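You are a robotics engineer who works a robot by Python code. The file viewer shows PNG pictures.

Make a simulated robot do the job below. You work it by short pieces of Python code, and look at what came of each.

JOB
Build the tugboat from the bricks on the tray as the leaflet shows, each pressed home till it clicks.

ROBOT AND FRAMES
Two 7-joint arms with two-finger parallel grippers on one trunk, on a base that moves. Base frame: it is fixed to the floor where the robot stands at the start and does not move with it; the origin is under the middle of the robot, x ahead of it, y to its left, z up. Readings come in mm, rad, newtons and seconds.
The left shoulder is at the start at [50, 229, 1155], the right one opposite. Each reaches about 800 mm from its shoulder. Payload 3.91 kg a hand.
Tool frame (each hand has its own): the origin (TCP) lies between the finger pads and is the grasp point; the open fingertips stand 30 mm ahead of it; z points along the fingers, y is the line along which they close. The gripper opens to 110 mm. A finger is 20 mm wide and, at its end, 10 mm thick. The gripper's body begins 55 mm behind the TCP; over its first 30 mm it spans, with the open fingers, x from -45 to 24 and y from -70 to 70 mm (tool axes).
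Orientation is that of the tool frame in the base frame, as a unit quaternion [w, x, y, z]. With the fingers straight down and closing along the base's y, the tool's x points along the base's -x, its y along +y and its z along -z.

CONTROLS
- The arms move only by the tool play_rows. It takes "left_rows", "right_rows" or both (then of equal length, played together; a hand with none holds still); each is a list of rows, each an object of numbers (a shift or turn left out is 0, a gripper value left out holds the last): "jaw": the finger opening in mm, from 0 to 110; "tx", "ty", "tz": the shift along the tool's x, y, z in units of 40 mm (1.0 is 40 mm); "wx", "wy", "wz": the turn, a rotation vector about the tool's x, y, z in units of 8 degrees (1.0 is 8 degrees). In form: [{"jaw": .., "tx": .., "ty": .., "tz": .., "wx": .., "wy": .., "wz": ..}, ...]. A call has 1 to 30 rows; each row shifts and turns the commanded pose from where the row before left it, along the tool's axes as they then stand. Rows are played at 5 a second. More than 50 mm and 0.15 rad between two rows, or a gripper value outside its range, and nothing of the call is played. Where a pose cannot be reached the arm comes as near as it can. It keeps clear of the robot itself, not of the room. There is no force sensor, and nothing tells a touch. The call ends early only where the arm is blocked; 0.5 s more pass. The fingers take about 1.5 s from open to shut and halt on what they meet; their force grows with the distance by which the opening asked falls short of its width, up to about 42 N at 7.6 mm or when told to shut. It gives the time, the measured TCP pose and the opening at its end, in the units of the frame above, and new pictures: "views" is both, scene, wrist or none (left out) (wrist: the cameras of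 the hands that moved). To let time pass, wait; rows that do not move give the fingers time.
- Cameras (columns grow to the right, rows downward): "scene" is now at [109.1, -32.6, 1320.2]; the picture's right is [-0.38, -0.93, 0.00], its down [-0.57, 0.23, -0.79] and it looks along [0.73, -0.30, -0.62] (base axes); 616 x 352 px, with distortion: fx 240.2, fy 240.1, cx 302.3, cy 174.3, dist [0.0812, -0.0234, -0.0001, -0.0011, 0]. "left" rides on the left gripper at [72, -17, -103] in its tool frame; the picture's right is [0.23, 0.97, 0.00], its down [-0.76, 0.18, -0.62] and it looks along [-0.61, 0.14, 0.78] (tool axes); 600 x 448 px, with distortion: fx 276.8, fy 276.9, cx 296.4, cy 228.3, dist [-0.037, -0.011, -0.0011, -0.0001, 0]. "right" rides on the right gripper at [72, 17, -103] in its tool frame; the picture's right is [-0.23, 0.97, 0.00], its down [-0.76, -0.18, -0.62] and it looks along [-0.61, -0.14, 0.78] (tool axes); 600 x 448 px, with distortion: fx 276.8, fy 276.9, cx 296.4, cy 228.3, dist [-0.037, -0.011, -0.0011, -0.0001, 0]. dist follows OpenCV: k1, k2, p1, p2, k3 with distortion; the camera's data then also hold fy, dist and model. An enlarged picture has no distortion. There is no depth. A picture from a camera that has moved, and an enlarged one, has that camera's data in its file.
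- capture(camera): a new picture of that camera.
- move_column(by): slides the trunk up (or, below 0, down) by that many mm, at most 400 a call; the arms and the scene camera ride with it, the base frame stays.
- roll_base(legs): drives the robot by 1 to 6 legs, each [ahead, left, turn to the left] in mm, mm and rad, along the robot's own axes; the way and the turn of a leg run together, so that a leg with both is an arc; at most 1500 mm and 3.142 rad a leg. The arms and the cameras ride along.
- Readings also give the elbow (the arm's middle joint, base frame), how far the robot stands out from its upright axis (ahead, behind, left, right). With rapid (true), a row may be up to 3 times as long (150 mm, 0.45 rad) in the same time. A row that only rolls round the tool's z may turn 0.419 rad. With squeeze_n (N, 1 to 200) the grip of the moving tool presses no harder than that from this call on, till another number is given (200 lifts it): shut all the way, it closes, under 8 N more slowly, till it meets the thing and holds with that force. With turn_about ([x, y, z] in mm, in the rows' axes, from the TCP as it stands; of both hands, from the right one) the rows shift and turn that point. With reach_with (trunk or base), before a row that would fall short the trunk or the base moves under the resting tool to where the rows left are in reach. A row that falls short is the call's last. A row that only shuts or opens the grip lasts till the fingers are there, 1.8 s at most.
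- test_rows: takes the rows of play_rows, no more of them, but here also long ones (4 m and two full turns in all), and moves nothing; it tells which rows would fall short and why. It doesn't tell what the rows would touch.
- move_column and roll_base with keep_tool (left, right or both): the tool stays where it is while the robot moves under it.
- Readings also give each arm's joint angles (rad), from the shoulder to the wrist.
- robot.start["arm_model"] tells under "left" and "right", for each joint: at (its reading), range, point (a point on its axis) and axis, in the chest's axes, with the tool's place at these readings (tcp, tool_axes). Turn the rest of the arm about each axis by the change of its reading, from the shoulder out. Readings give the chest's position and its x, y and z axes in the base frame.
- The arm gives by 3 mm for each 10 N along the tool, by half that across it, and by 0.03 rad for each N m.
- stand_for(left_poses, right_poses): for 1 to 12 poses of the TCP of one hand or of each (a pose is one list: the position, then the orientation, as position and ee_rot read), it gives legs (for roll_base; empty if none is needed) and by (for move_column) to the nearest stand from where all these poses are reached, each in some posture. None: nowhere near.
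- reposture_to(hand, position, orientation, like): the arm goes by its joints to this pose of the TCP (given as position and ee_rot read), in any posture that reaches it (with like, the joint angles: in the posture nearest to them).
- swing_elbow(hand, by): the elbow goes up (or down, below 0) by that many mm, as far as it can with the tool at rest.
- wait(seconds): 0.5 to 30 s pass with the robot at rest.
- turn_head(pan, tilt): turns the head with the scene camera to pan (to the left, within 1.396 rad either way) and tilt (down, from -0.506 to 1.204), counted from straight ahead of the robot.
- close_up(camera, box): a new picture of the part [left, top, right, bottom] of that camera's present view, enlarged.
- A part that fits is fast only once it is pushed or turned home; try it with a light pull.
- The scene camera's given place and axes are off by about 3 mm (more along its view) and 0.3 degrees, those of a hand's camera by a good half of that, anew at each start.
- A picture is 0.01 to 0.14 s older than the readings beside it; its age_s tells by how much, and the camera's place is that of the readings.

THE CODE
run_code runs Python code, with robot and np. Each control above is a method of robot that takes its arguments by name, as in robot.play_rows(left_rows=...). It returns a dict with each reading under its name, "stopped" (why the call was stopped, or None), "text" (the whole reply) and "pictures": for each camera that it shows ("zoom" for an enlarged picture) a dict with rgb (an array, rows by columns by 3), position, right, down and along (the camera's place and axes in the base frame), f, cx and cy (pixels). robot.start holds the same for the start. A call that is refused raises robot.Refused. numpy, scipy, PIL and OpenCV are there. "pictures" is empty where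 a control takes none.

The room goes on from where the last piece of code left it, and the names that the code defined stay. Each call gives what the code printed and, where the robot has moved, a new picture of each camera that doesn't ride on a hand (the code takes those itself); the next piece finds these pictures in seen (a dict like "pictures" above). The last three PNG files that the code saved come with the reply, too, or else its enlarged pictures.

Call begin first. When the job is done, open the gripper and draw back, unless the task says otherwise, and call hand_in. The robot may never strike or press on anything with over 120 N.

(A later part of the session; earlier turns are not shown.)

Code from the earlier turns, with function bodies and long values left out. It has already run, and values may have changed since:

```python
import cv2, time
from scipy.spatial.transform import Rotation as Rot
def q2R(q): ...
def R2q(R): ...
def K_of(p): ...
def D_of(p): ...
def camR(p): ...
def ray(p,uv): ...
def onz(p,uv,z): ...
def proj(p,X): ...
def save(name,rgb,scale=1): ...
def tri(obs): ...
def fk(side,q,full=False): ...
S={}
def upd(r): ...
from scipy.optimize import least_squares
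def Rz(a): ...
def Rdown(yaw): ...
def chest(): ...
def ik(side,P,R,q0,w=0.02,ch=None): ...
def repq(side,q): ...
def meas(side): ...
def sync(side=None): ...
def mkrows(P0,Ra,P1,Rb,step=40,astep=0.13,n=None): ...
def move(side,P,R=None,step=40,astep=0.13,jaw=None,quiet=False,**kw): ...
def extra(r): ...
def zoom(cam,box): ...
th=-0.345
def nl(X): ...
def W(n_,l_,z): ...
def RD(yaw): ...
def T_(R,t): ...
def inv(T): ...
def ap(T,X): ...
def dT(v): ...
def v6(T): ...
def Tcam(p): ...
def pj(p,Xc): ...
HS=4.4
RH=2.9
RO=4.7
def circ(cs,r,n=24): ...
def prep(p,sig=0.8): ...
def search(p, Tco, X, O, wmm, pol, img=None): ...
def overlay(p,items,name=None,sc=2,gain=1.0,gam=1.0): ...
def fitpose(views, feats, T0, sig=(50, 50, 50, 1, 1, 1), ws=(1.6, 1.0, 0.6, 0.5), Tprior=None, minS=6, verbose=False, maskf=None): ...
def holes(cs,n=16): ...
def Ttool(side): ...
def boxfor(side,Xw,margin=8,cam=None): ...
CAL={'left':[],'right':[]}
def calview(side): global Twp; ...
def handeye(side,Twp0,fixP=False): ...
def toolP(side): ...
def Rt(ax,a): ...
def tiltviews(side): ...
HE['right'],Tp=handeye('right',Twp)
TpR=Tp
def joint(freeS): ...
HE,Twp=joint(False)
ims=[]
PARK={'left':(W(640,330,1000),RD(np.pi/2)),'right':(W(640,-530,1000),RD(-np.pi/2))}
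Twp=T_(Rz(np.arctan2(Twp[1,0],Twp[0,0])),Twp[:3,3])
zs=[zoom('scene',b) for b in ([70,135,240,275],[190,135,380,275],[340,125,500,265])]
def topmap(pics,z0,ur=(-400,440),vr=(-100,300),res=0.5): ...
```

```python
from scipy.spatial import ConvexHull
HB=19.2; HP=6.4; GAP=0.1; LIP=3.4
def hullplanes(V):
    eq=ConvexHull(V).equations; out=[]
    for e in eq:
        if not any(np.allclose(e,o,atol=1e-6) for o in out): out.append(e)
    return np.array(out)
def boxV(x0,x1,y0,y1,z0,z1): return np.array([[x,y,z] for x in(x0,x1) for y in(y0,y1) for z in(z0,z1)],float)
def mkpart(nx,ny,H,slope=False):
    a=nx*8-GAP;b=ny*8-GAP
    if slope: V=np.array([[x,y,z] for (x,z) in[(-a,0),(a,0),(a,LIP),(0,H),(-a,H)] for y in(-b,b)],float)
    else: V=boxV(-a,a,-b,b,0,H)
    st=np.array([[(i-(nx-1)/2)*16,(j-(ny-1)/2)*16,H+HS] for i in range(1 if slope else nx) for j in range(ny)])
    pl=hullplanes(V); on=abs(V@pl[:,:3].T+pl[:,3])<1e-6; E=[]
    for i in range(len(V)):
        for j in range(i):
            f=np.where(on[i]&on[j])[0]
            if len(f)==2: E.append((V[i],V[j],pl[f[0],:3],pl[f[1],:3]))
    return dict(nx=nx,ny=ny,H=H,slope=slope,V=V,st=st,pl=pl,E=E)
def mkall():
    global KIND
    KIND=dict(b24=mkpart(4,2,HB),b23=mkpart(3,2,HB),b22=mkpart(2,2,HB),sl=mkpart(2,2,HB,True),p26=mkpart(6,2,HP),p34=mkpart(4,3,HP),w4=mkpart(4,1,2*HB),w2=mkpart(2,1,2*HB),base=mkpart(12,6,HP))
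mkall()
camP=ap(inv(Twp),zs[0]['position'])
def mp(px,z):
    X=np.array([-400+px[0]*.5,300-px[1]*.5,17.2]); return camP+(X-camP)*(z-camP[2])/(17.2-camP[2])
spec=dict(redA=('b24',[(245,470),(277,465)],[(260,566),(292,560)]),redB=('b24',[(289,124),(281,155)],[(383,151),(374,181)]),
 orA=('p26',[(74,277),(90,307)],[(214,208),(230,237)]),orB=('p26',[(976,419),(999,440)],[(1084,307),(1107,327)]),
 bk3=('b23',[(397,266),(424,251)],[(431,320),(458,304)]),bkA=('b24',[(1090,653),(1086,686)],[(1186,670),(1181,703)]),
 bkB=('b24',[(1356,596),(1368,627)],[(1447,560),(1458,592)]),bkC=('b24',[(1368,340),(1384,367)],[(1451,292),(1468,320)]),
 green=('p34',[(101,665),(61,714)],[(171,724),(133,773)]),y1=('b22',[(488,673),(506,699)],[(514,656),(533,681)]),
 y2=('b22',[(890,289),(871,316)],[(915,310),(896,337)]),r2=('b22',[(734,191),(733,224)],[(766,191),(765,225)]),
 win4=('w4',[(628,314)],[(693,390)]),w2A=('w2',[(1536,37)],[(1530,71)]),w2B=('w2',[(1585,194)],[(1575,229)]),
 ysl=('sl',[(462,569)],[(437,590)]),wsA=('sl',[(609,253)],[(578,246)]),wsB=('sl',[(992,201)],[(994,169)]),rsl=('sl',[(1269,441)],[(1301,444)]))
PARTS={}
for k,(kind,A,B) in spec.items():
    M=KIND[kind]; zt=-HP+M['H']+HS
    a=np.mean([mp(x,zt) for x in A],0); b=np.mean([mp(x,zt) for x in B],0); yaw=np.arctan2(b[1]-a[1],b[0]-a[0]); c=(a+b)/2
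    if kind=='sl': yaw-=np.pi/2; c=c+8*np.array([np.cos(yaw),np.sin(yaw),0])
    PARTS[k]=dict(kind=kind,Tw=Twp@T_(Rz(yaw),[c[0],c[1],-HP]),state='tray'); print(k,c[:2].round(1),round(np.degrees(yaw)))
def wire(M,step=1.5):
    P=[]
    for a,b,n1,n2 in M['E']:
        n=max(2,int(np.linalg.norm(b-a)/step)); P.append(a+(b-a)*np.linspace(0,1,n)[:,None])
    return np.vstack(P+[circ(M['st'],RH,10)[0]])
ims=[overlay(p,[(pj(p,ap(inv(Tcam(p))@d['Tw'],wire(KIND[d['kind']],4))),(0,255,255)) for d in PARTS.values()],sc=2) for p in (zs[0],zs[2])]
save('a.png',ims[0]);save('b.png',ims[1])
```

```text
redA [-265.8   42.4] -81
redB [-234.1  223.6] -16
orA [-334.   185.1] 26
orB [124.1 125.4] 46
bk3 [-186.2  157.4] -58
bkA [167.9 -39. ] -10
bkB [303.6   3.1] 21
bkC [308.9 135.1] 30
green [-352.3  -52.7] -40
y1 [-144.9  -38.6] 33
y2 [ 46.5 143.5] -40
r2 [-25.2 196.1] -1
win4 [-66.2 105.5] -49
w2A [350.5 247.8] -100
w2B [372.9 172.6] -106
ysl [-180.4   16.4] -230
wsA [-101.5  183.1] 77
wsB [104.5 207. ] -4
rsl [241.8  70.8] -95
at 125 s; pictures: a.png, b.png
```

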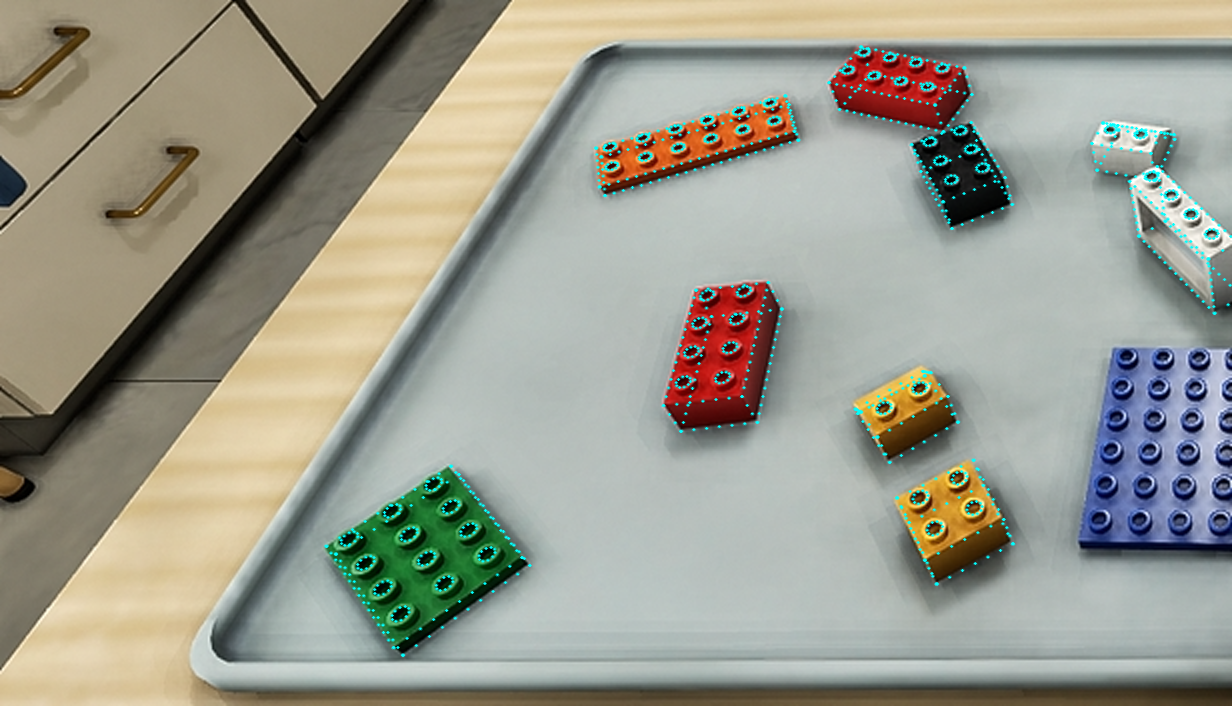

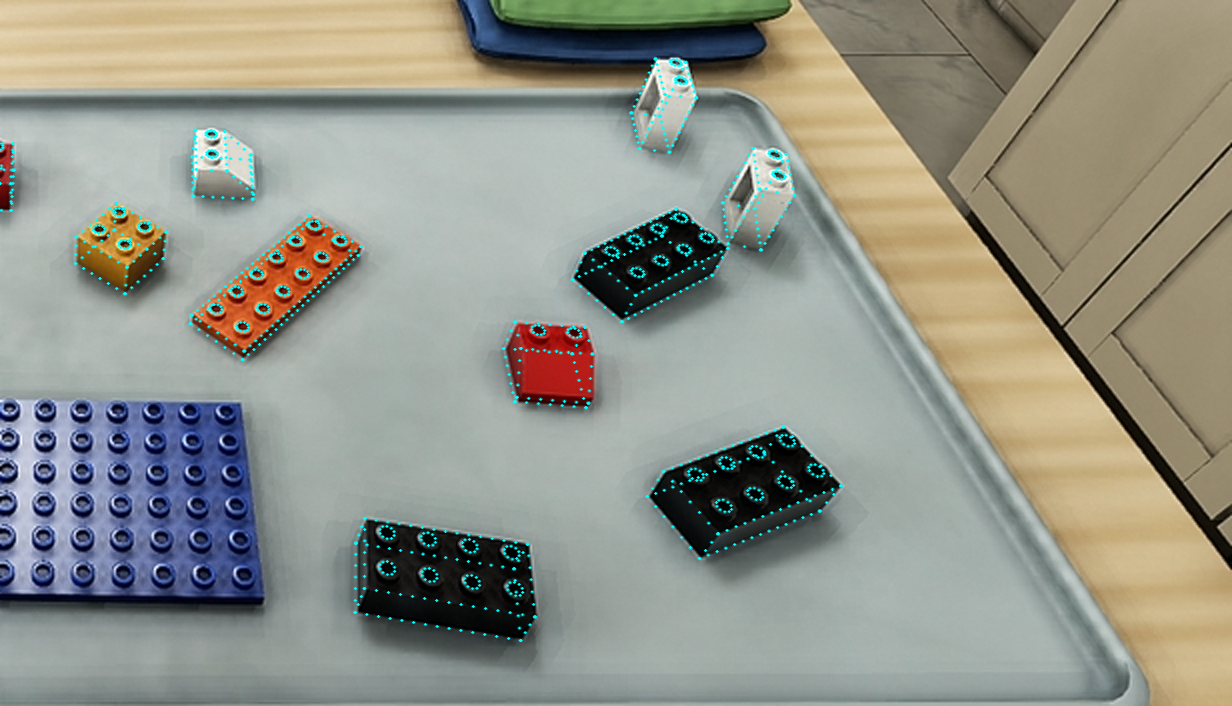

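```python
def tplanes(T,pl,grow=0):
    n=pl[:,:3]@T[:3,:3].T; return np.c_[n,pl[:,3]-n@T[:3,3]-grow]
_a=np.arange(8)*np.pi/4
STUDPL=np.vstack([np.c_[np.cos(_a),np.sin(_a),0*_a,np.full(8,-RO)],[0,0,1,0],[0,0,-1,-HS]])
def blocked(X,cam,occ):
    D=cam-X; b=np.zeros(len(X),bool)
    for pl in occ:
        f0=X@pl[:,:3].T+pl[:,3]; dn=D@pl[:,:3].T
        with np.errstate(divide='ignore',invalid='ignore'): t=-f0/dn
        tin=np.where(dn<0,t,-np.inf).max(1); tout=np.where(dn>0,t,np.inf).min(1)
        b|=(np.maximum(tin,0)<np.minimum(tout,1))
    return b
def studocc(M,T,g=0.4):
    pl=STUDPL.copy(); pl[:8,3]-=g
    return [tplanes(T@T_(np.eye(3),s-[0,0,0.05]),pl) for s in M['st']]
def partocc(M,T,g=1.0): return [tplanes(T,M['pl'],g)]+[tplanes(T@T_(np.eye(3),s),STUDPL,g) for s in M['st']]
def handocc(T,w,g=1.2):
    o=[hullplanes(boxV(-48,26,-90,90,-120,-53))]
    for s in(-1,1):
        o.append(hullplanes(boxV(-10,10,s*(w/2+.8),s*(w/2+10),-60,30))); o.append(hullplanes(boxV(-11.5,11.5,s*(w/2+2),s*(w/2+18),-60,8)))
    return [tplanes(T,pl,g) for pl in o]
def mkfeats(targets,occ,cam,edges=True,minS=(5,8),estep=1.0,nh=20):
    # targets [(M,T)] and occ, cam all in one frame
    HX=[];HO=[];EX=[];EO=[];EG=[]
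    for i,(M,T) in enumerate(targets):
        others=[tplanes(T2,M2['pl'],0.6) for j,(M2,T2) in enumerate(targets) if j!=i]
        X,O,I=circ(M['st'],RH,nh); X=ap(T,X); O=O@T[:3,:3].T
        k=~blocked(X,cam,others+occ)
        for j,(M2,T2) in enumerate(targets):
            if j!=i and k.any() and T2[2,3]+M2['H']>T[2,3]+M['H']+1: k[k]&=~blocked(X[k],cam,studocc(M2,T2))
        HX.append(X[k]);HO.append(O[k])
        if edges:
            so=sum([studocc(M2,T2,0.9) for M2,T2 in targets],[]); XX=[];GG=[]
            for a,b,n1,n2 in M['E']:
                L=np.linalg.norm(b-a); 
                if L<5: continue
                s=np.arange(1.5,L-1.4,estep); X=ap(T,a+(b-a)*(s/L)[:,None]); d=cam-X; d/=np.linalg.norm(d,axis=1,keepdims=True)
                c1=d@(T[:3,:3]@n1); c2=d@(T[:3,:3]@n2)
                k=(np.maximum(c1,c2)>0.12)&~((np.minimum(c1,c2)>-0.02)&(np.minimum(c1,c2)<0.1))
                XX.append(X[k]);GG.append(np.tile(T[:3,:3]@(b-a)/L,(k.sum(),1)))
            X=np.vstack(XX);G=np.vstack(GG); k=~blocked(X,cam,others+occ+so); X=X[k];G=G[k]
            O=np.cross(G,cam-X); O/=np.linalg.norm(O,axis=1,keepdims=True); ctr=ap(T,M['V'].mean(0)); O*=np.sign(((X-ctr)*O).sum(1))[:,None]
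            EX.append(X);EO.append(O);EG.append(G)
    F=[]
    X=np.vstack(HX)
    if len(X): 
        O=np.vstack(HO); F.append(dict(X=X,O=O,G=np.cross(O,targets[0][1][:3,2]),pol=1,bias=0.15,minS=minS[0],name='holes'))
    if edges and len(np.vstack(EX)): F.append(dict(X=np.vstack(EX),O=np.vstack(EO),G=np.vstack(EG),pol=0,bias=0.15,minS=minS[1],name='edges'))
    return F
def Rpsi(psi): return Twp[:3,:3]@Rz(psi)@np.diag([1.,-1,-1])
def tpose(side):
    T=inv(Twp)@Ttool(side); psi=np.arctan2(T[1,0],T[0,0]); j7=S[side+'_joint angles'][6]
    est=(j7+0.5) if side=='left' else np.pi-(j7+0.5)
    psi+=2*np.pi*np.round((est-psi)/(2*np.pi)); return T[:3,3],psi
def playlong(side,rows,**kw):
    for i in range(0,len(rows),30):
        r=upd(robot.play_rows(**{side+'_rows':rows[i:i+30]},**kw))
        if r['stopped'] or extra(r): print('!!',r['stopped'],extra(r)); raise RuntimeError('move fell short')
    return r
def goto(side,X,psi,step=30,astep=0.13,jaw=None,quiet=True):
    X0,p0=tpose(side); P0,Ra=meas(side); X=np.array(X,float)
    n=max(1,int(np.ceil(np.linalg.norm(X-X0)/step)),int(np.ceil(abs(psi-p0)/astep))); rows=[]
    for i in range(1,n+1):
        P1=ap(Twp,X0+(X-X0)*i/n); Rb=Rpsi(p0+(psi-p0)*i/n); rows+=mkrows(P0,Ra,P1,Rb,n=1); P0,Ra=P1,Rb
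    if jaw is not None: rows[0]['jaw']=float(jaw)
    r=playlong(side,rows); Xn,pn=tpose(side)
    if not quiet: print(side,'at',Xn,'psi %.1f'%np.degrees(pn),'w',S[side+'_width'],'q',S[side+'_joint angles'])
def showfit(p,Tc,M_T,info=None,name=None,sc=2,gam=0.75):
    it=[(pj(p,ap(Tc@T,wire(M,2.5))),(0,255,255)) for M,T in M_T]
    if info: it+=[(o[5],(255,255,0)) for o in info['obs'] if o[0] is p]
    return overlay(p,it,name,sc,gam=gam)
def brief(info): return 'n %d inl %.2f rms %.3f bias %s sd %s'%(info['n'],info.get('inl',0),info['rms'],info['bias'],info.get('sd',np.zeros(6))*[1,1,1,1e3,1e3,1e3])
def zoomon(side,Xtool,margin=8):
    # Xtool: points in the tool frame
    Xc=ap(inv(HE[side]),Xtool); uv,_=cv2.projectPoints(Xc,np.zeros(3),np.zeros(3),np.array([[276.8,0,296.4],[0,276.9,228.3],[0,0,1]]),np.array([-0.037,-0.011,-0.0011,-0.0001,0])); uv=uv.reshape(-1,2)
    return zoom(side,[max(0,uv[:,0].min()-margin),max(0,uv[:,1].min()-margin),min(600,uv[:,0].max()+margin),min(448,uv[:,1].max()+margin)])
def lookpart(side,name,T0=None,sig=(5,5,2,.01,.01,.1),ws=(4,3,2,1.2,0.7,0.5),out='z.png',edges=True):
    d=PARTS[name]; M=KIND[d['kind']]
    if T0 is None: T0=inv(Ttool(side))@d['Tw']
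    zz=zoomon(side,ap(T0,np.vstack([M['V'],M['st']])),10); T=T0
    for w_ in (ws[:-2],ws[-2:]):
        F=mkfeats([(M,np.eye(4))],handocc(inv(T),S[side+'_width']),ap(inv(T),HE[side][:3,3]),edges=edges)
        T,info=fitpose([(zz,inv(HE[side]))],F,T,sig=sig,ws=w_,Tprior=T0)
    if out: showfit(zz,inv(HE[side]),[(M,T)],info,out)
    info['p']=zz
    return T,info
def ppose(name):
    T=inv(Twp)@PARTS[name]['Tw']; return T[:3,3],np.arctan2(T[1,0],T[0,0])
c,a=ppose('redA')
goto('left',[c[0],c[1],150],a+np.pi,jaw=60); goto('left',[c[0],c[1],70],a+np.pi,quiet=False)
T,info=lookpart('left','redA',sig=(5,5,5,.1,.1,.1)); print(brief(info)); print(v6(inv(Twp)@Ttool('left')@T))
```

```text
left at [-267.197   42.647   70.7  ] psi 99.0 w 59.7 q [1.573, 1.019, -1.66, 1.861, -1.597, 1.489, 0.988]
n 229 inl 0.65 rms 0.188 bias [-0.104  0.071] sd [ 0.182  0.247  0.486 12.423  4.239  2.516]
[-264.859   38.74   -13.256   -0.098   -0.056   -1.422]
at 129 s; pictures: scene, z.png
```

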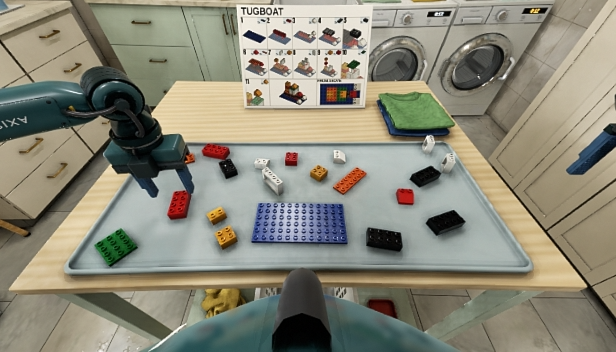

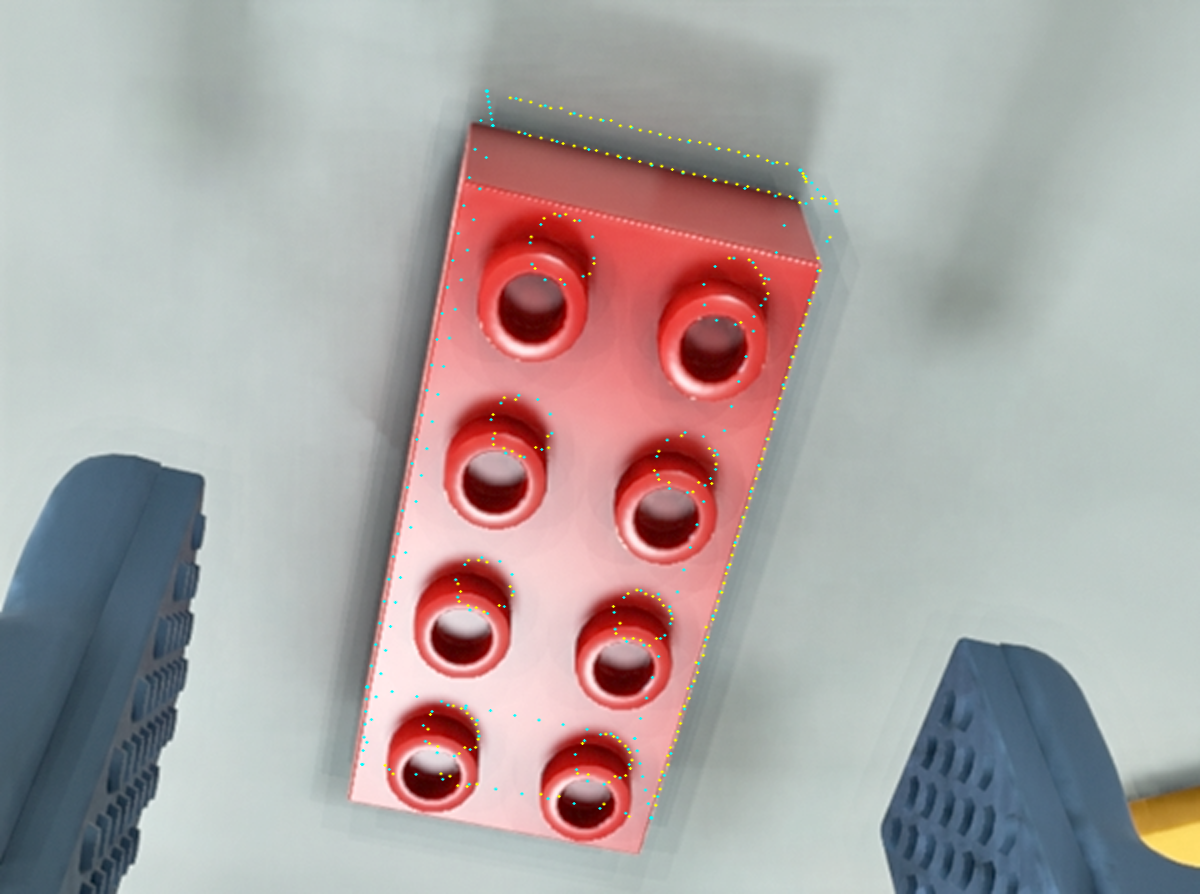

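```python
def coarse(p,Tc,F,T0,rng=(7,7,0),yawr=0.08,step=0.6,ystep=0.02,pitchr=0):
    Xc=ap(Tc@T0,F[0]['X']); ppm=p['f']/np.median(Xc[:,2]); sg=max(0.8,0.3*ppm)
    im=p['rgb'].astype(np.float32); im=np.sqrt(im)*16; im=cv2.GaussianBlur(im,(0,0),sg)
    gx=cv2.Sobel(im,cv2.CV_32F,1,0)/8*ppm; gy=cv2.Sobel(im,cv2.CV_32F,0,1)/8*ppm; h,w=im.shape[:2]
    X=np.vstack([f['X'] for f in F]);G=np.vstack([f['G'] for f in F]); 
    if len(X)>450: k=np.linspace(0,len(X)-1,450).astype(int); X=X[k];G=G[k]
    ax=[np.arange(-int(r_/step),int(r_/step)+1)*step for r_ in rng]
    off=np.array(np.meshgrid(*ax,indexing='ij')).reshape(3,-1).T; best=(-1,None)
    for a in np.arange(-int(yawr/ystep),int(yawr/ystep)+1)*ystep:
      for b in np.arange(-int(pitchr/ystep),int(pitchr/ystep)+1)*ystep:
        Ta=T0@dT(np.array([0,0,0,0,b,a])); Tt=Tc@Ta; Xc=ap(Tt,X); ti=pj(p,Xc+.1*G@Tt[:3,:3].T)-pj(p,Xc); nr=np.c_[ti[:,1],-ti[:,0]]; nr/=np.linalg.norm(nr,axis=1,keepdims=True)
        Q=Xc[None]+(off@(Tc@T0)[:3,:3].T)[:,None]; u=np.rint(p['f']*Q[...,0]/Q[...,2]+p['cx']).astype(int); v=np.rint(p['f']*Q[...,1]/Q[...,2]+p['cy']).astype(int)
        ok=(u>=0)&(u<w)&(v>=0)&(v<h); u=np.clip(u,0,w-1); v=np.clip(v,0,h-1)
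        g=gx[v,u]*nr[None,:,0,None]+gy[v,u]*nr[None,:,1,None]; sc=(np.sqrt(np.sqrt((g*g).mean(-1)))*ok).mean(1)
        i=sc.argmax()
        if sc[i]>best[0]: best=(sc[i],T0@T_(np.eye(3),off[i])@dT(np.array([0,0,0,0,b,a])))
    return best[1]
def lookpart(side,name,T0=None,sig=(5,5,1.5,.006,.006,.1),rng=(7,7,0),yawr=0.08,out='z.png',zz=None,pitchr=0):
    d=PARTS[name]; M=KIND[d['kind']]
    if T0 is None: T0=inv(Ttool(side))@d['Tw']
    if zz is None: zz=zoomon(side,ap(T0,np.vstack([M['V'],M['st']])),14)
    mk=lambda T: mkfeats([(M,np.eye(4))],handocc(inv(T),S[side+'_width']),ap(inv(T),HE[side][:3,3]))
    T=coarse(zz,inv(HE[side]),mk(T0),T0,rng,yawr,pitchr=pitchr); T1=T
    for w_ in ((1.0,0.7),(0.5,0.45)):
        T,info=fitpose([(zz,inv(HE[side]))],mk(T),T,sig=sig,ws=w_,Tprior=T1)
    if out: showfit(zz,inv(HE[side]),[(M,T)],info,out)
    info['p']=zz
    return T,info
t0=time.time()
T,info=lookpart('left','redA',sig=(5,5,5,.006,.006,.1)); print(brief(info),time.time()-t0); print(v6(inv(Twp)@Ttool('left')@T))
```

```text
n 295 inl 0.96 rms 0.069 bias [ 0.087 -0.089] sd [0.157 0.1   0.306 4.315 2.483 1.632] 2.2515571117401123
[-265.569   38.214   -6.452   -0.001   -0.002   -1.405]
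at 129 s; pictures: z.png
```

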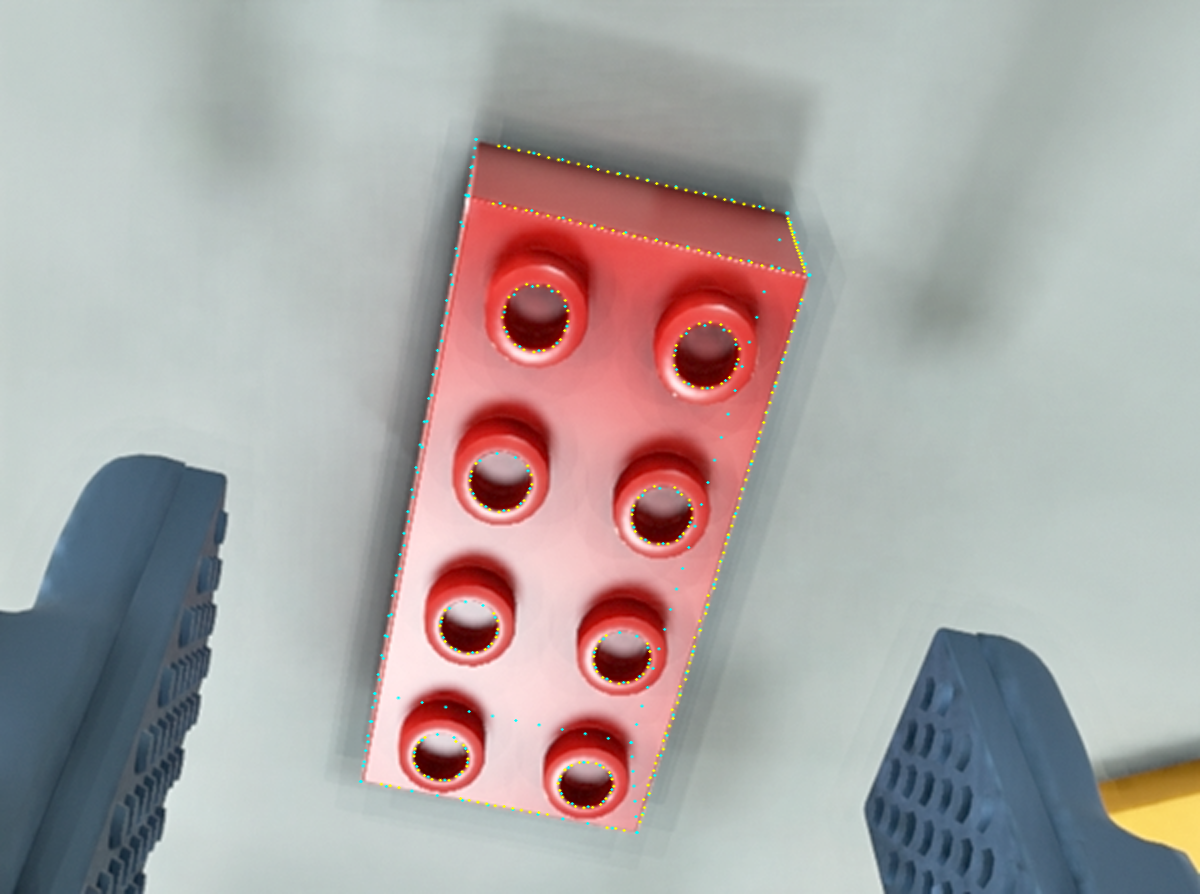

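```python
def relmove(side,D,step=20,jaw=None,n=None,**kw):
    rows=mkrows(np.zeros(3),np.eye(3),D[:3,3],D[:3,:3],step=step,n=n)
    if jaw is not None: rows[0]['jaw']=float(jaw)
    return playlong(side,rows,**kw)
def tr(x=0,y=0,z=0): return T_(np.eye(3),[x,y,z])
def setjaw(side,w,**kw): return playlong(side,[dict(jaw=float(w))],**kw)
FLIP=T_(np.diag([1.,-1,-1]),[0,0,0])
def graspT(rel,tip,off=(0,0)):
    # part in the tool frame; rel = tool x heading less part heading; tip = fingertips above the part's bottom; off = grasp point in the part frame
    return inv(T_(Rz(rel),[off[0],off[1],tip+30])@FLIP)
def yawonly(D): return T_(Rz(np.arctan2(D[1,0],D[0,0])),D[:3,3])
def width_of(name,rel):
    M=KIND[PARTS[name]['kind']]; return (M['ny'] if abs(np.cos(rel))>.5 else M['nx'])*16-0.2
HELD={}
def approach(side,name,rel,tip=6.5,off=(0,0),clear=18,zh=150,psi=None):
    d=PARTS[name]; M=KIND[d['kind']]; G=graspT(rel,tip,off); Tt=inv(Twp)@d['Tw']@inv(G); a=np.arctan2(Tt[1,0],Tt[0,0])
    mid=np.radians(50) if side=='left' else np.radians(130)
    if psi is None: psi=a+2*np.pi*np.round((mid-a)/(2*np.pi))
    jaw=min(110,width_of(name,rel)+clear); X0,p0=tpose(side); zlook=-HP+M['H']+HS+30+18
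    if X0[2]<zh-5: goto(side,[X0[0],X0[1],zh],p0)
    goto(side,[Tt[0,3],Tt[1,3],zh],psi,jaw=jaw); goto(side,[Tt[0,3],Tt[1,3],zlook],psi,quiet=False)
    T,info=lookpart(side,name); d['Tw']=Ttool(side)@T; print('look',brief(info),v6(inv(Twp)@d['Tw']))
    HELD[side]=dict(name=name,G=G,T=T,rel=rel,tip=tip,look=info); return T
def descend(side,tol=0.5):
    h=HELD[side]; name=h['name']; G=h['G']; T=h['T']; D=yawonly(T@inv(G)); dz=D[2,3]
    D1=D.copy(); D1[2,3]=0; relmove(side,D1); relmove(side,tr(z=dz-3),step=12); T=inv(D1@tr(z=dz-3))@T
    for it in range(4):
        T,info=lookpart(side,name,T0=T,rng=(2.5,2.5,1.2),yawr=0.02,sig=(3,3,3,.006,.006,.05)); D=yawonly(T@inv(G)); e=v6(D); print('  low',e[[0,1,2,5]],brief(info))
        if it>0 and abs(e[0])<1 and abs(e[1])<tol and abs(e[2])<tol and abs(e[5])<0.015: break
        if it==3: break
        relmove(side,D); T=inv(D)@T
    h['T']=T; PARTS[name]['Tw']=Ttool(side)@T
def inhand(side,out='h.png',T0=None,rng=(1.8,1.2,1.8),pitchr=0,sig=(3,3,3,.03,.03,.03)):
    h=HELD[side]; T,info=lookpart(side,h['name'],T0=h['T'] if T0 is None else T0,rng=rng,yawr=0.02,sig=sig,out=out,pitchr=pitchr)
    h['T']=T; print('  in hand: off nominal',v6(T@inv(h['G']))*[1,1,1,1e3,1e3,1e3],'w',S[side+'_width'],brief(info)); return T
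def grip(side,lift=60,**kw):
    h=HELD[side]; setjaw(side,0,**kw); playlong(side,[dict(tx=0)]); inhand(side)
    relmove(side,tr(z=-10),step=10); relmove(side,tr(z=-(lift-10))); PARTS[h['name']]['state']='held'; inhand(side)
PARTS['redA']['Tw']=Ttool('left')@T
HELD['left']=dict(name='redA',G=graspT(np.pi,6.5),T=T,rel=np.pi,tip=6.5)
descend('left')
```

```text
low [ 0.081 -0.039  2.226 -0.001] n 304 inl 0.99 rms 0.077 bias [ 0.064 -0.058] sd [0.148 0.091 0.234 4.06  2.411 1.578]
  low [ 0.19  -0.005  0.858 -0.001] n 305 inl 0.99 rms 0.071 bias [ 0.069 -0.085] sd [0.146 0.09  0.228 3.99  2.367 1.555]
  low [ 0.598 -0.069 -1.884 -0.001] n 289 inl 0.99 rms 0.071 bias [ 0.069 -0.081] sd [0.157 0.095 0.226 4.182 2.687 1.592]
  low [-0.552 -0.197  0.565 -0.001] n 301 inl 0.99 rms 0.076 bias [ 0.064 -0.079] sd [0.15  0.091 0.232 4.02  2.406 1.566]
at 132 s; pictures: scene, z.png
```

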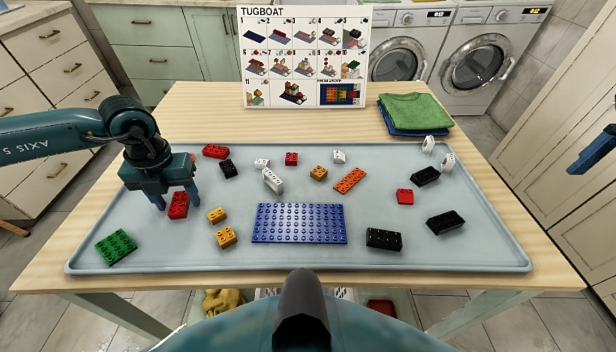

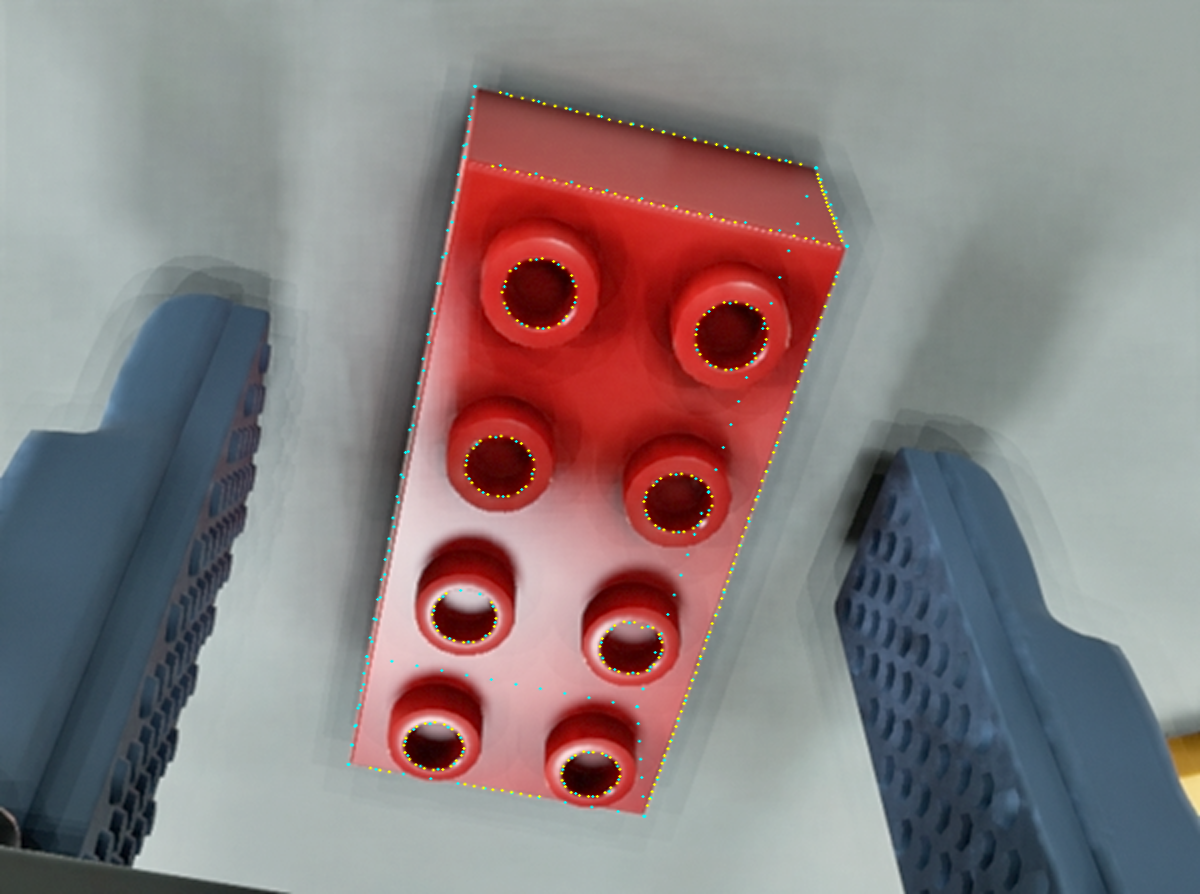

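```python
grip('left')
```

```text
in hand: off nominal [-0.835 -0.009  0.989 -6.239 -7.105 -0.773] w 30.3 n 274 inl 0.99 rms 0.060 bias [ 0.069 -0.105] sd [0.153 0.12  0.232 5.478 2.566 1.597]
  in hand: off nominal [-0.903  0.044  1.18  -2.259 -9.946 -0.372] w 30.3 n 256 inl 0.98 rms 0.060 bias [ 0.077 -0.062] sd [0.153 0.122 0.231 5.525 2.738 1.616]
at 135 s; pictures: scene, h.png
```

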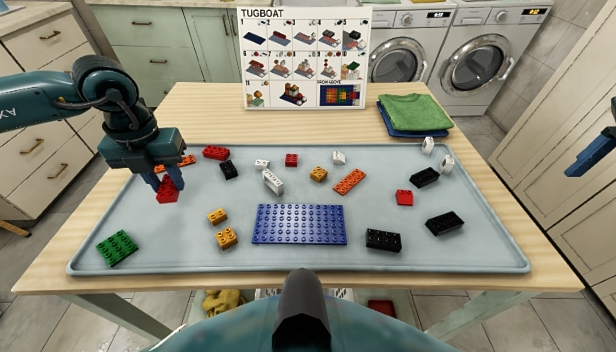

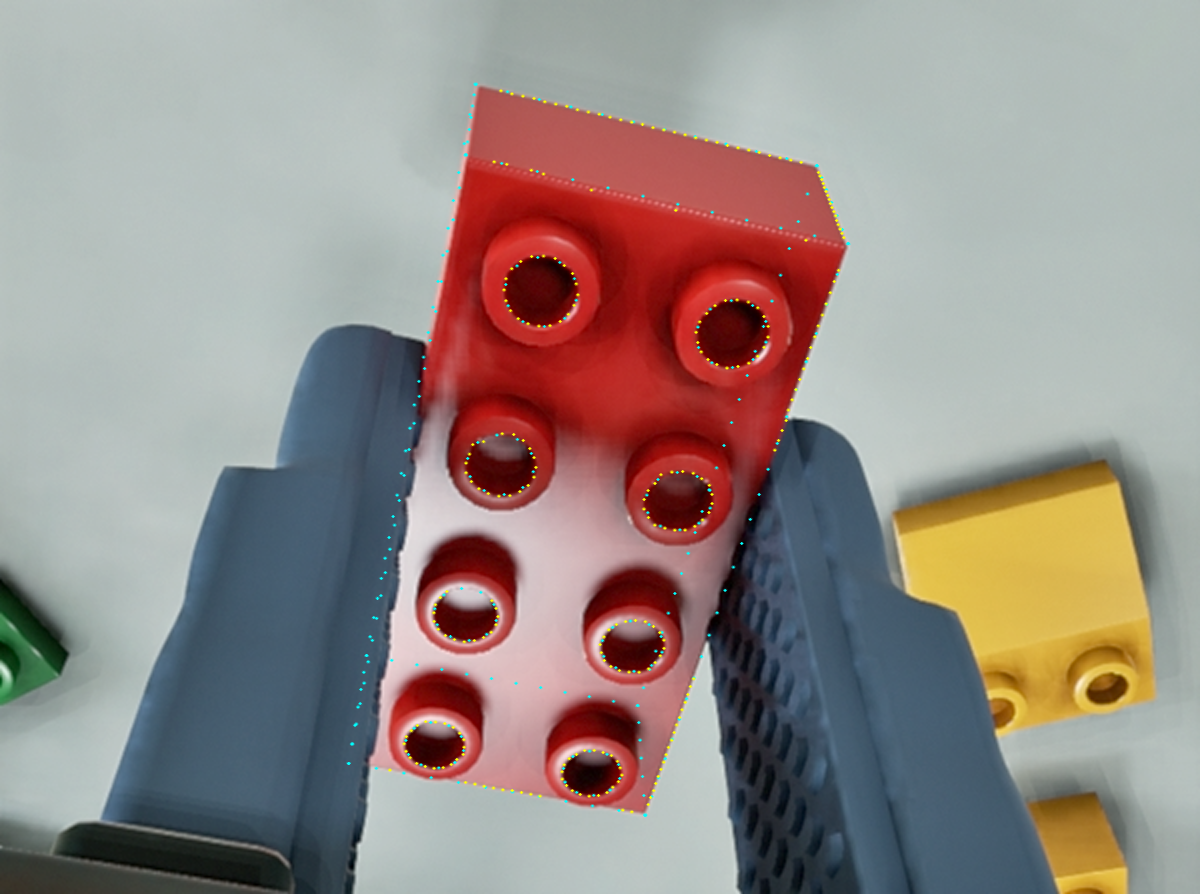

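```python
def G_(c0,c1,r0,r1,z,yaw=0): return T_(Rz(yaw),[((c0+c1)/2-5.5)*16,((r0+r1)/2-2.5)*16,z])
Z1=HB;Z2=2*HB;Z3=Z2+HP;Z4=Z3+2*HB;Z5=Z4+HP
BUILT=[('base',KIND['base'],tr(z=-HP))]
def lookstruct(side,T0=None,focus=None,rad=55,held=True,rng=(3,3,2.4),out=None,sig=(3,3,3,.008,.008,.02),extra_occ=[],built=None):
    # returns the plate frame in the tool frame
    if T0 is None: T0=inv(Ttool(side))@Twp
    tg=[(M,T) for n_,M,T in (built or BUILT)]
    pts=np.vstack([ap(T,M['st']) for M,T in tg])
    if focus is not None: pts=pts[np.linalg.norm(pts[:,:2]-np.array(focus)[:2],axis=1)<rad]
    Xt=ap(T0,pts); Xt=Xt[~blocked(Xt,HE[side][:3,3],handocc(np.eye(4),S[side+'_width']))]
    zz=zoomon(side,Xt,12)
    def mk(T):
        Ti=inv(T); occ=handocc(Ti,S[side+'_width'])+list(extra_occ)
        if held and side in HELD: occ+=partocc(KIND[PARTS[HELD[side]['name']]['kind']],Ti@HELD[side]['T'],1.2)
        F=mkfeats(tg,occ,ap(Ti,HE[side][:3,3]),nh=16,estep=1.5); h,w=zz['rgb'].shape[:2]; out_=[]
        for f in F:
            uv=pj(zz,ap(inv(HE[side])@T,f['X'])); k=(uv[:,0]>3)&(uv[:,0]<w-3)&(uv[:,1]>3)&(uv[:,1]<h-3)
            if k.sum(): out_.append({**f,'X':f['X'][k],'O':f['O'][k],'G':f['G'][k]})
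        return out_
    T=coarse(zz,inv(HE[side]),mk(T0),T0,rng,0.0,step=0.6) if max(rng)>0 else T0; T1=T
    for w_ in ((1.2,0.8),(0.55,0.5)):
        T,info=fitpose([(zz,inv(HE[side]))],mk(T),T,sig=sig,ws=w_,Tprior=T1)
    info['p']=zz
    if out:
        it=[(o[5],(255,255,0)) for o in info['obs']]
        if held and side in HELD: it.append((pj(zz,ap(inv(HE[side])@HELD[side]['T'],wire(KIND[PARTS[HELD[side]['name']]['kind']],2.5))),(0,255,255)))
        overlay(zz,it,out,gam=0.75)
    return T,info
def err(side,rng=(2.4,2.4,2.4),refit=False,out='z.png',pred=None,quiet=False):
    h=HELD[side]
    if refit: inhand(side)
    Ts,info=lookstruct(side,T0=pred,focus=h['goal'][:3,3],rad=h.get('rad',70),rng=rng,out=out); h['Ts']=Ts
    E=inv(Ts)@h['T']; e=np.r_[E[:3,3]-h['goal'][:3,3],Rot.from_matrix(E[:3,:3]@h['goal'][:3,:3].T).as_rotvec()]
    if not quiet: print('err',e*[1,1,1,1e3,1e3,1e3],'| n %d inl %.2f rms %.3f'%(info['n'],info['inl'],info['rms']),'read',tpose(side)[0])
    h['e']=e; return e
def carry(side,goal,above=14,zh=150):
    h=HELD[side]; h['goal']=goal; Tt=goal@inv(h['T']); a=np.arctan2(Tt[1,0],Tt[0,0])
    mid=np.radians(50) if side=='left' else np.radians(130); psi=a+2*np.pi*np.round((mid-a)/(2*np.pi))
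    X0,p0=tpose(side); zh=max(zh,Tt[2,3]+above+30)
    goto(side,[X0[0],X0[1],zh],p0); goto(side,[Tt[0,3],Tt[1,3],zh],psi); goto(side,Tt[:3,3]+[0,0,above],psi,quiet=False)
    playlong(side,[dict(tx=0)]*2)
    return err(side,refit=True)
carry('left',G_(2,5,2,3,0,np.pi))
```

```text
left at [-31.618  -0.215  49.   ] psi -0.1 w 30.3 q [1.506, 0.403, -1.656, 1.85, -1.656, 1.477, -0.133]
  in hand: off nominal [-0.927  0.008  0.879 -4.995 -4.504 -1.26 ] w 30.3 n 281 inl 0.99 rms 0.071 bias [ 0.079 -0.037] sd [0.156 0.118 0.234 5.348 2.585 1.66 ]
err [-0.305 -1.015 11.853 -6.122 -0.141  0.925] | n 475 inl 0.97 rms 0.071 read [-31.921  -0.544  49.2  ]
at 141 s; pictures: scene, h.png, z.png
```

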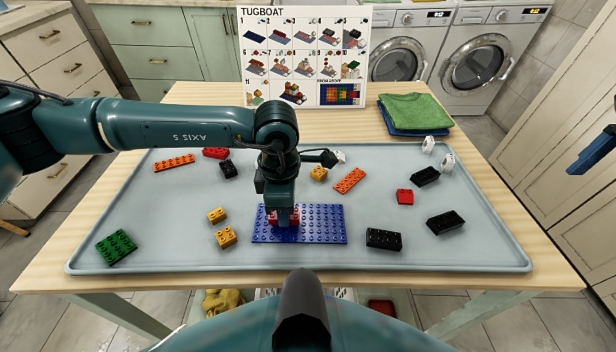

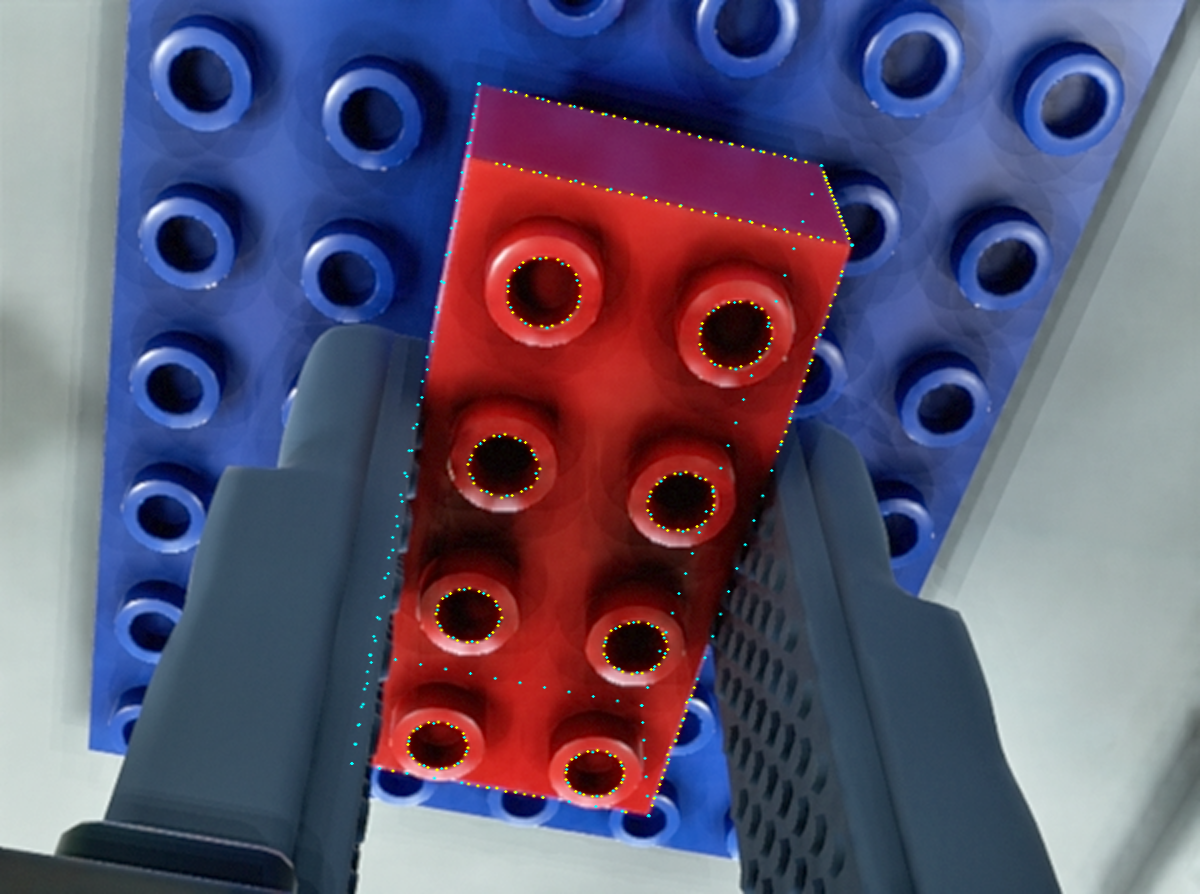

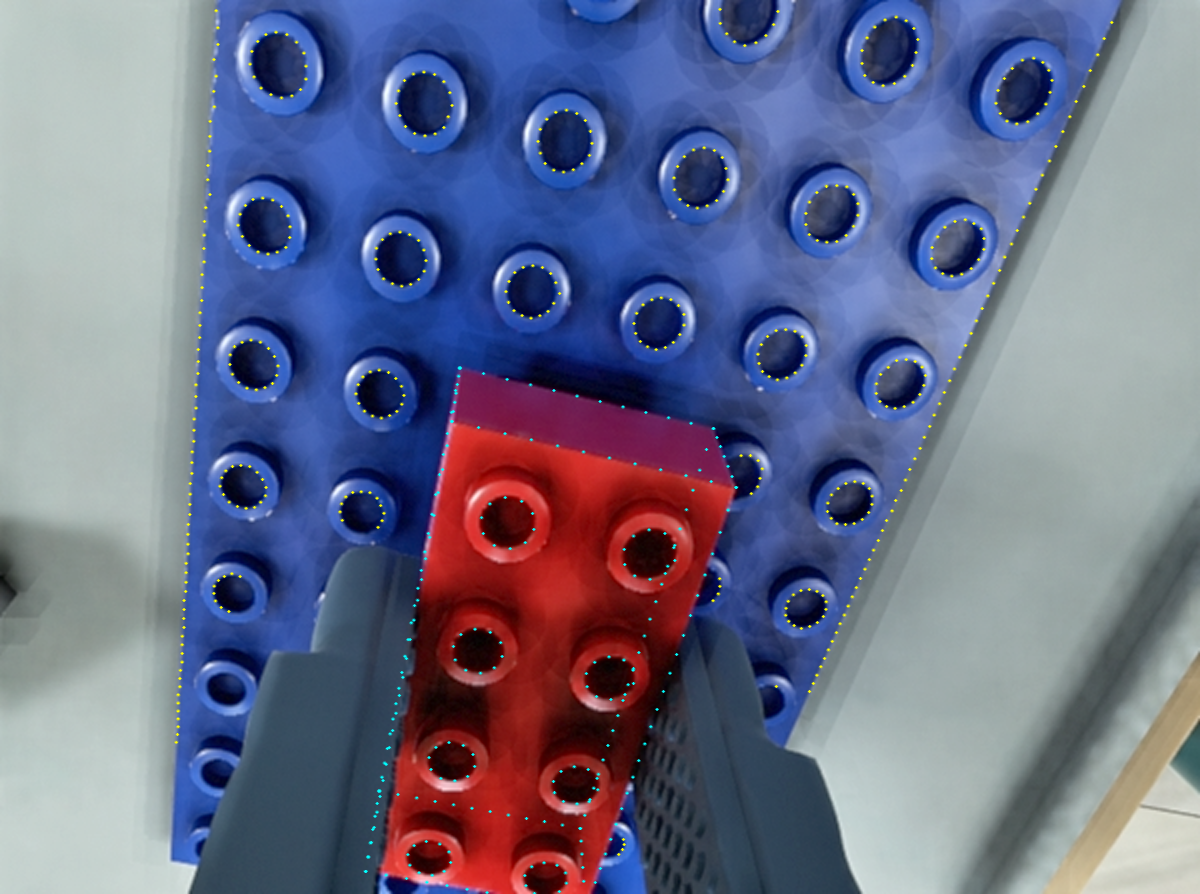

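```python
def nudge(side,d,rot=(0,0,0),n=None,settle=1,**kw):
    # shift (and turn about the part's bottom centre) in plate axes
    h=HELD[side]; Ts=h['Ts']; E=inv(Ts)@h['T']; c=E[:3,3]; Rr=Rot.from_rotvec(rot).as_matrix()
    Dp=T_(Rr,c-Rr@c+np.array(d,float)); D=Ts@Dp@inv(Ts)
    rows=mkrows(np.zeros(3),np.eye(3),D[:3,3],D[:3,:3],step=8,n=n)+[dict(tx=0)]*settle
    playlong(side,rows,**kw); h['cz']=h.get('cz',0)+d[2]; return inv(D)@Ts
def servo(side,z=6.5,tol=0.3,atol=0.006,maxit=8,tilt=True):
    h=HELD[side]; e=h['e']
    for it in range(maxit):
        if abs(e[0])<tol and abs(e[1])<tol and abs(e[2]-z)<1.0 and abs(e[5])<atol and (not tilt or max(abs(e[3]),abs(e[4]))<0.015): print('aligned'); break
        g=1.0 if it==0 else 0.7
        rot=[-e[3]*(tilt and abs(e[3])>0.01),-e[4]*(tilt and abs(e[4])>0.01),-e[5]*(abs(e[5])>0.003)]
        pred=nudge(side,[-g*e[0],-g*e[1],(z-e[2])*(g if abs(z-e[2])>0.6 else 0)],np.array(rot)*g); e=err(side,pred=pred,rng=(1.8,1.8,1.8))
    h['cz']=e[2]; return e
def down(side,dz,lat=(0,0),refit=False):
    h=HELD[side]; nudge(side,[lat[0],lat[1],-dz]); pred=h['Ts']@tr(z=min(dz,max(h['e'][2],0))/2)
    e=err(side,pred=pred,rng=(1.8,1.8,max(1.8,min(dz,4)/2+1.2)),refit=refit); print('      commanded z %.1f  -> about %.0f N'%(h['cz'],(e[2]-h['cz'])/0.3)); return e
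servo('left')
for i in range(4): e=down('left',1.5)
```

```text
err [-0.432  0.098  7.496 -6.488 -0.556  1.284] | n 458 inl 0.98 rms 0.072 read [-31.901   0.533  43.9  ]
err [ 0.756  0.155  5.723 -6.18  -1.489  0.861] | n 460 inl 0.97 rms 0.077 read [-29.815  -0.175  42.9  ]
err [ 0.069  0.042  6.163 -5.874 -1.064  1.295] | n 459 inl 0.97 rms 0.074 read [-31.456   0.487  44.3  ]
aligned
err [-0.428  0.079  5.753 -6.058 -0.99   1.101] | n 460 inl 0.97 rms 0.077 read [-31.048   1.39   44.3  ]
      commanded z 4.7  -> about 4 N
err [-0.435  1.302  4.001 -5.931 -1.071  1.507] | n 465 inl 0.97 rms 0.082 read [-31.377   1.693  40.9  ]
      commanded z 3.2  -> about 3 N
err [-0.377 -0.108  3.496 -5.39   0.73   0.368] | n 459 inl 0.98 rms 0.080 read [-30.776   0.103  40.7  ]
      commanded z 1.7  -> about 6 N
err [-0.365 -0.083  3.181 -5.937 -0.078  0.334] | n 458 inl 0.98 rms 0.079 read [-30.718   0.232  40.6  ]
      commanded z 0.2  -> about 10 N
at 145 s; pictures: scene, z.png
```

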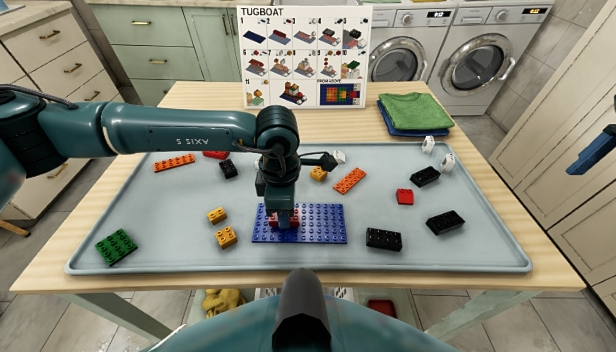

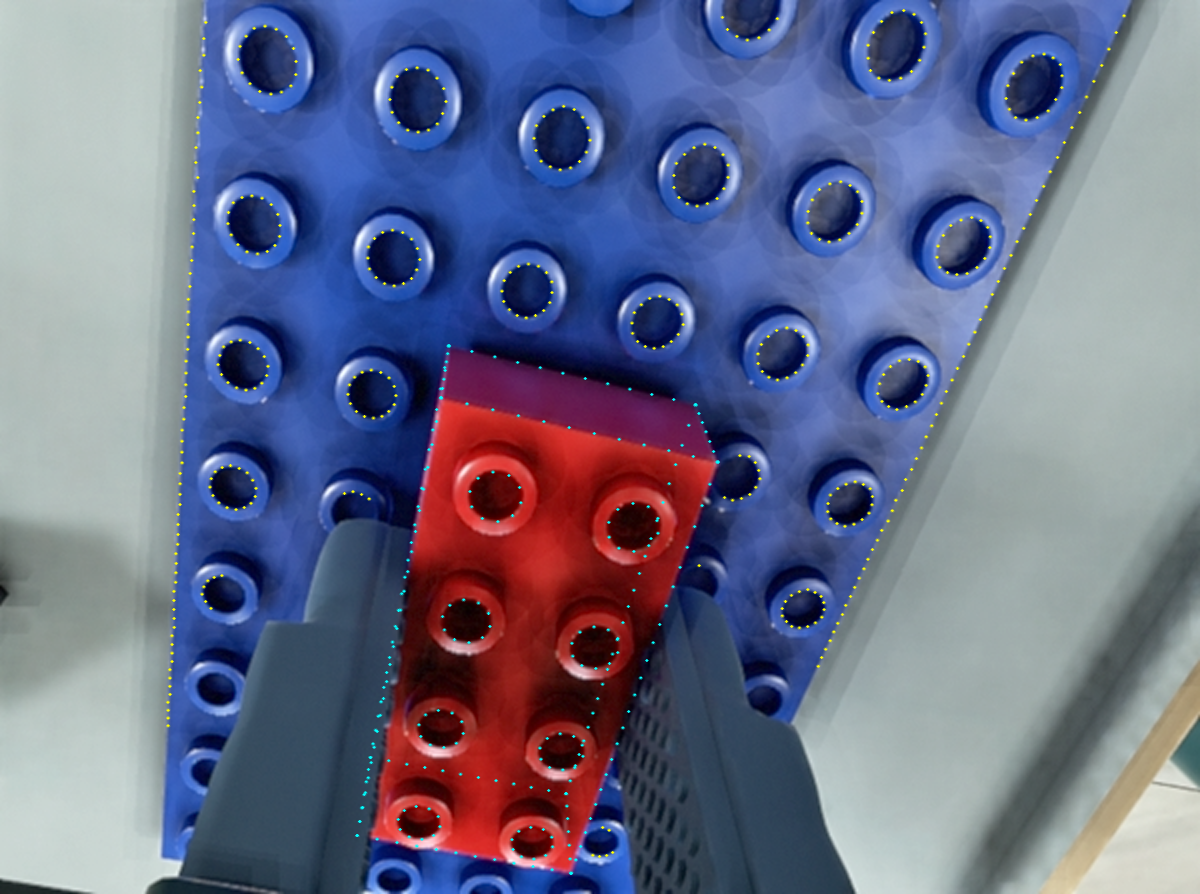

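```python
for i in range(5):
    e=down('left',2,refit=True)
    if e[2]<0.5: break
```

```text
in hand: off nominal [-0.992  0.019  0.989 -4.36  -5.014 -0.515] w 30.3 n 282 inl 0.97 rms 0.065 bias [ 0.082 -0.014] sd [0.155 0.121 0.232 5.449 2.563 1.705]
err [-0.446 -0.069  2.891 -3.583  0.398 -0.367] | n 457 inl 0.98 rms 0.077 read [-30.811   0.197  40.5  ]
      commanded z -1.8  -> about 16 N
  in hand: off nominal [-0.951  0.019  0.917 -4.999 -4.45  -0.645] w 30.3 n 281 inl 0.98 rms 0.066 bias [ 0.081 -0.046] sd [0.156 0.12  0.233 5.423 2.567 1.706]
err [-0.386 -0.109  2.818 -3.291  0.383 -0.135] | n 457 inl 0.97 rms 0.080 read [-30.718   0.232  40.3  ]
      commanded z -3.8  -> about 22 N
  in hand: off nominal [-0.993  0.022  0.989 -4.548 -5.033 -0.76 ] w 30.3 n 281 inl 0.98 rms 0.064 bias [ 0.081 -0.015] sd [0.155 0.12  0.233 5.43  2.586 1.687]
err [-0.438 -0.1    2.608 -2.472  0.359  0.099] | n 458 inl 0.98 rms 0.076 read [-30.718   0.232  40.2  ]
      commanded z -5.8  -> about 28 N
  in hand: off nominal [-0.968  0.034  0.954 -4.468 -4.867 -0.498] w 30.3 n 281 inl 0.99 rms 0.068 bias [ 0.081 -0.038] sd [0.156 0.122 0.234 5.55  2.578 1.706]
err [-0.41  -0.109  2.471 -1.003  0.958 -0.343] | n 454 inl 0.99 rms 0.074 read [-31.316   0.968  40.3  ]
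      commanded z -7.8  -> about 34 N
  in hand: off nominal [-1.027  0.015  1.152 -7.273 -8.176 -0.274] w 30.3 n 259 inl 0.96 rms 0.075 bias [ 0.073 -0.024] sd [0.229 0.15  0.295 6.039 3.979 1.791]
err [-0.57  -0.171 -0.308 -4.624  3.905 -0.677] | n 457 inl 0.99 rms 0.078 read [-31.597   0.862  37.9  ]
      commanded z -9.8  -> about 32 N
at 147 s; pictures: scene, h.png, z.png
```

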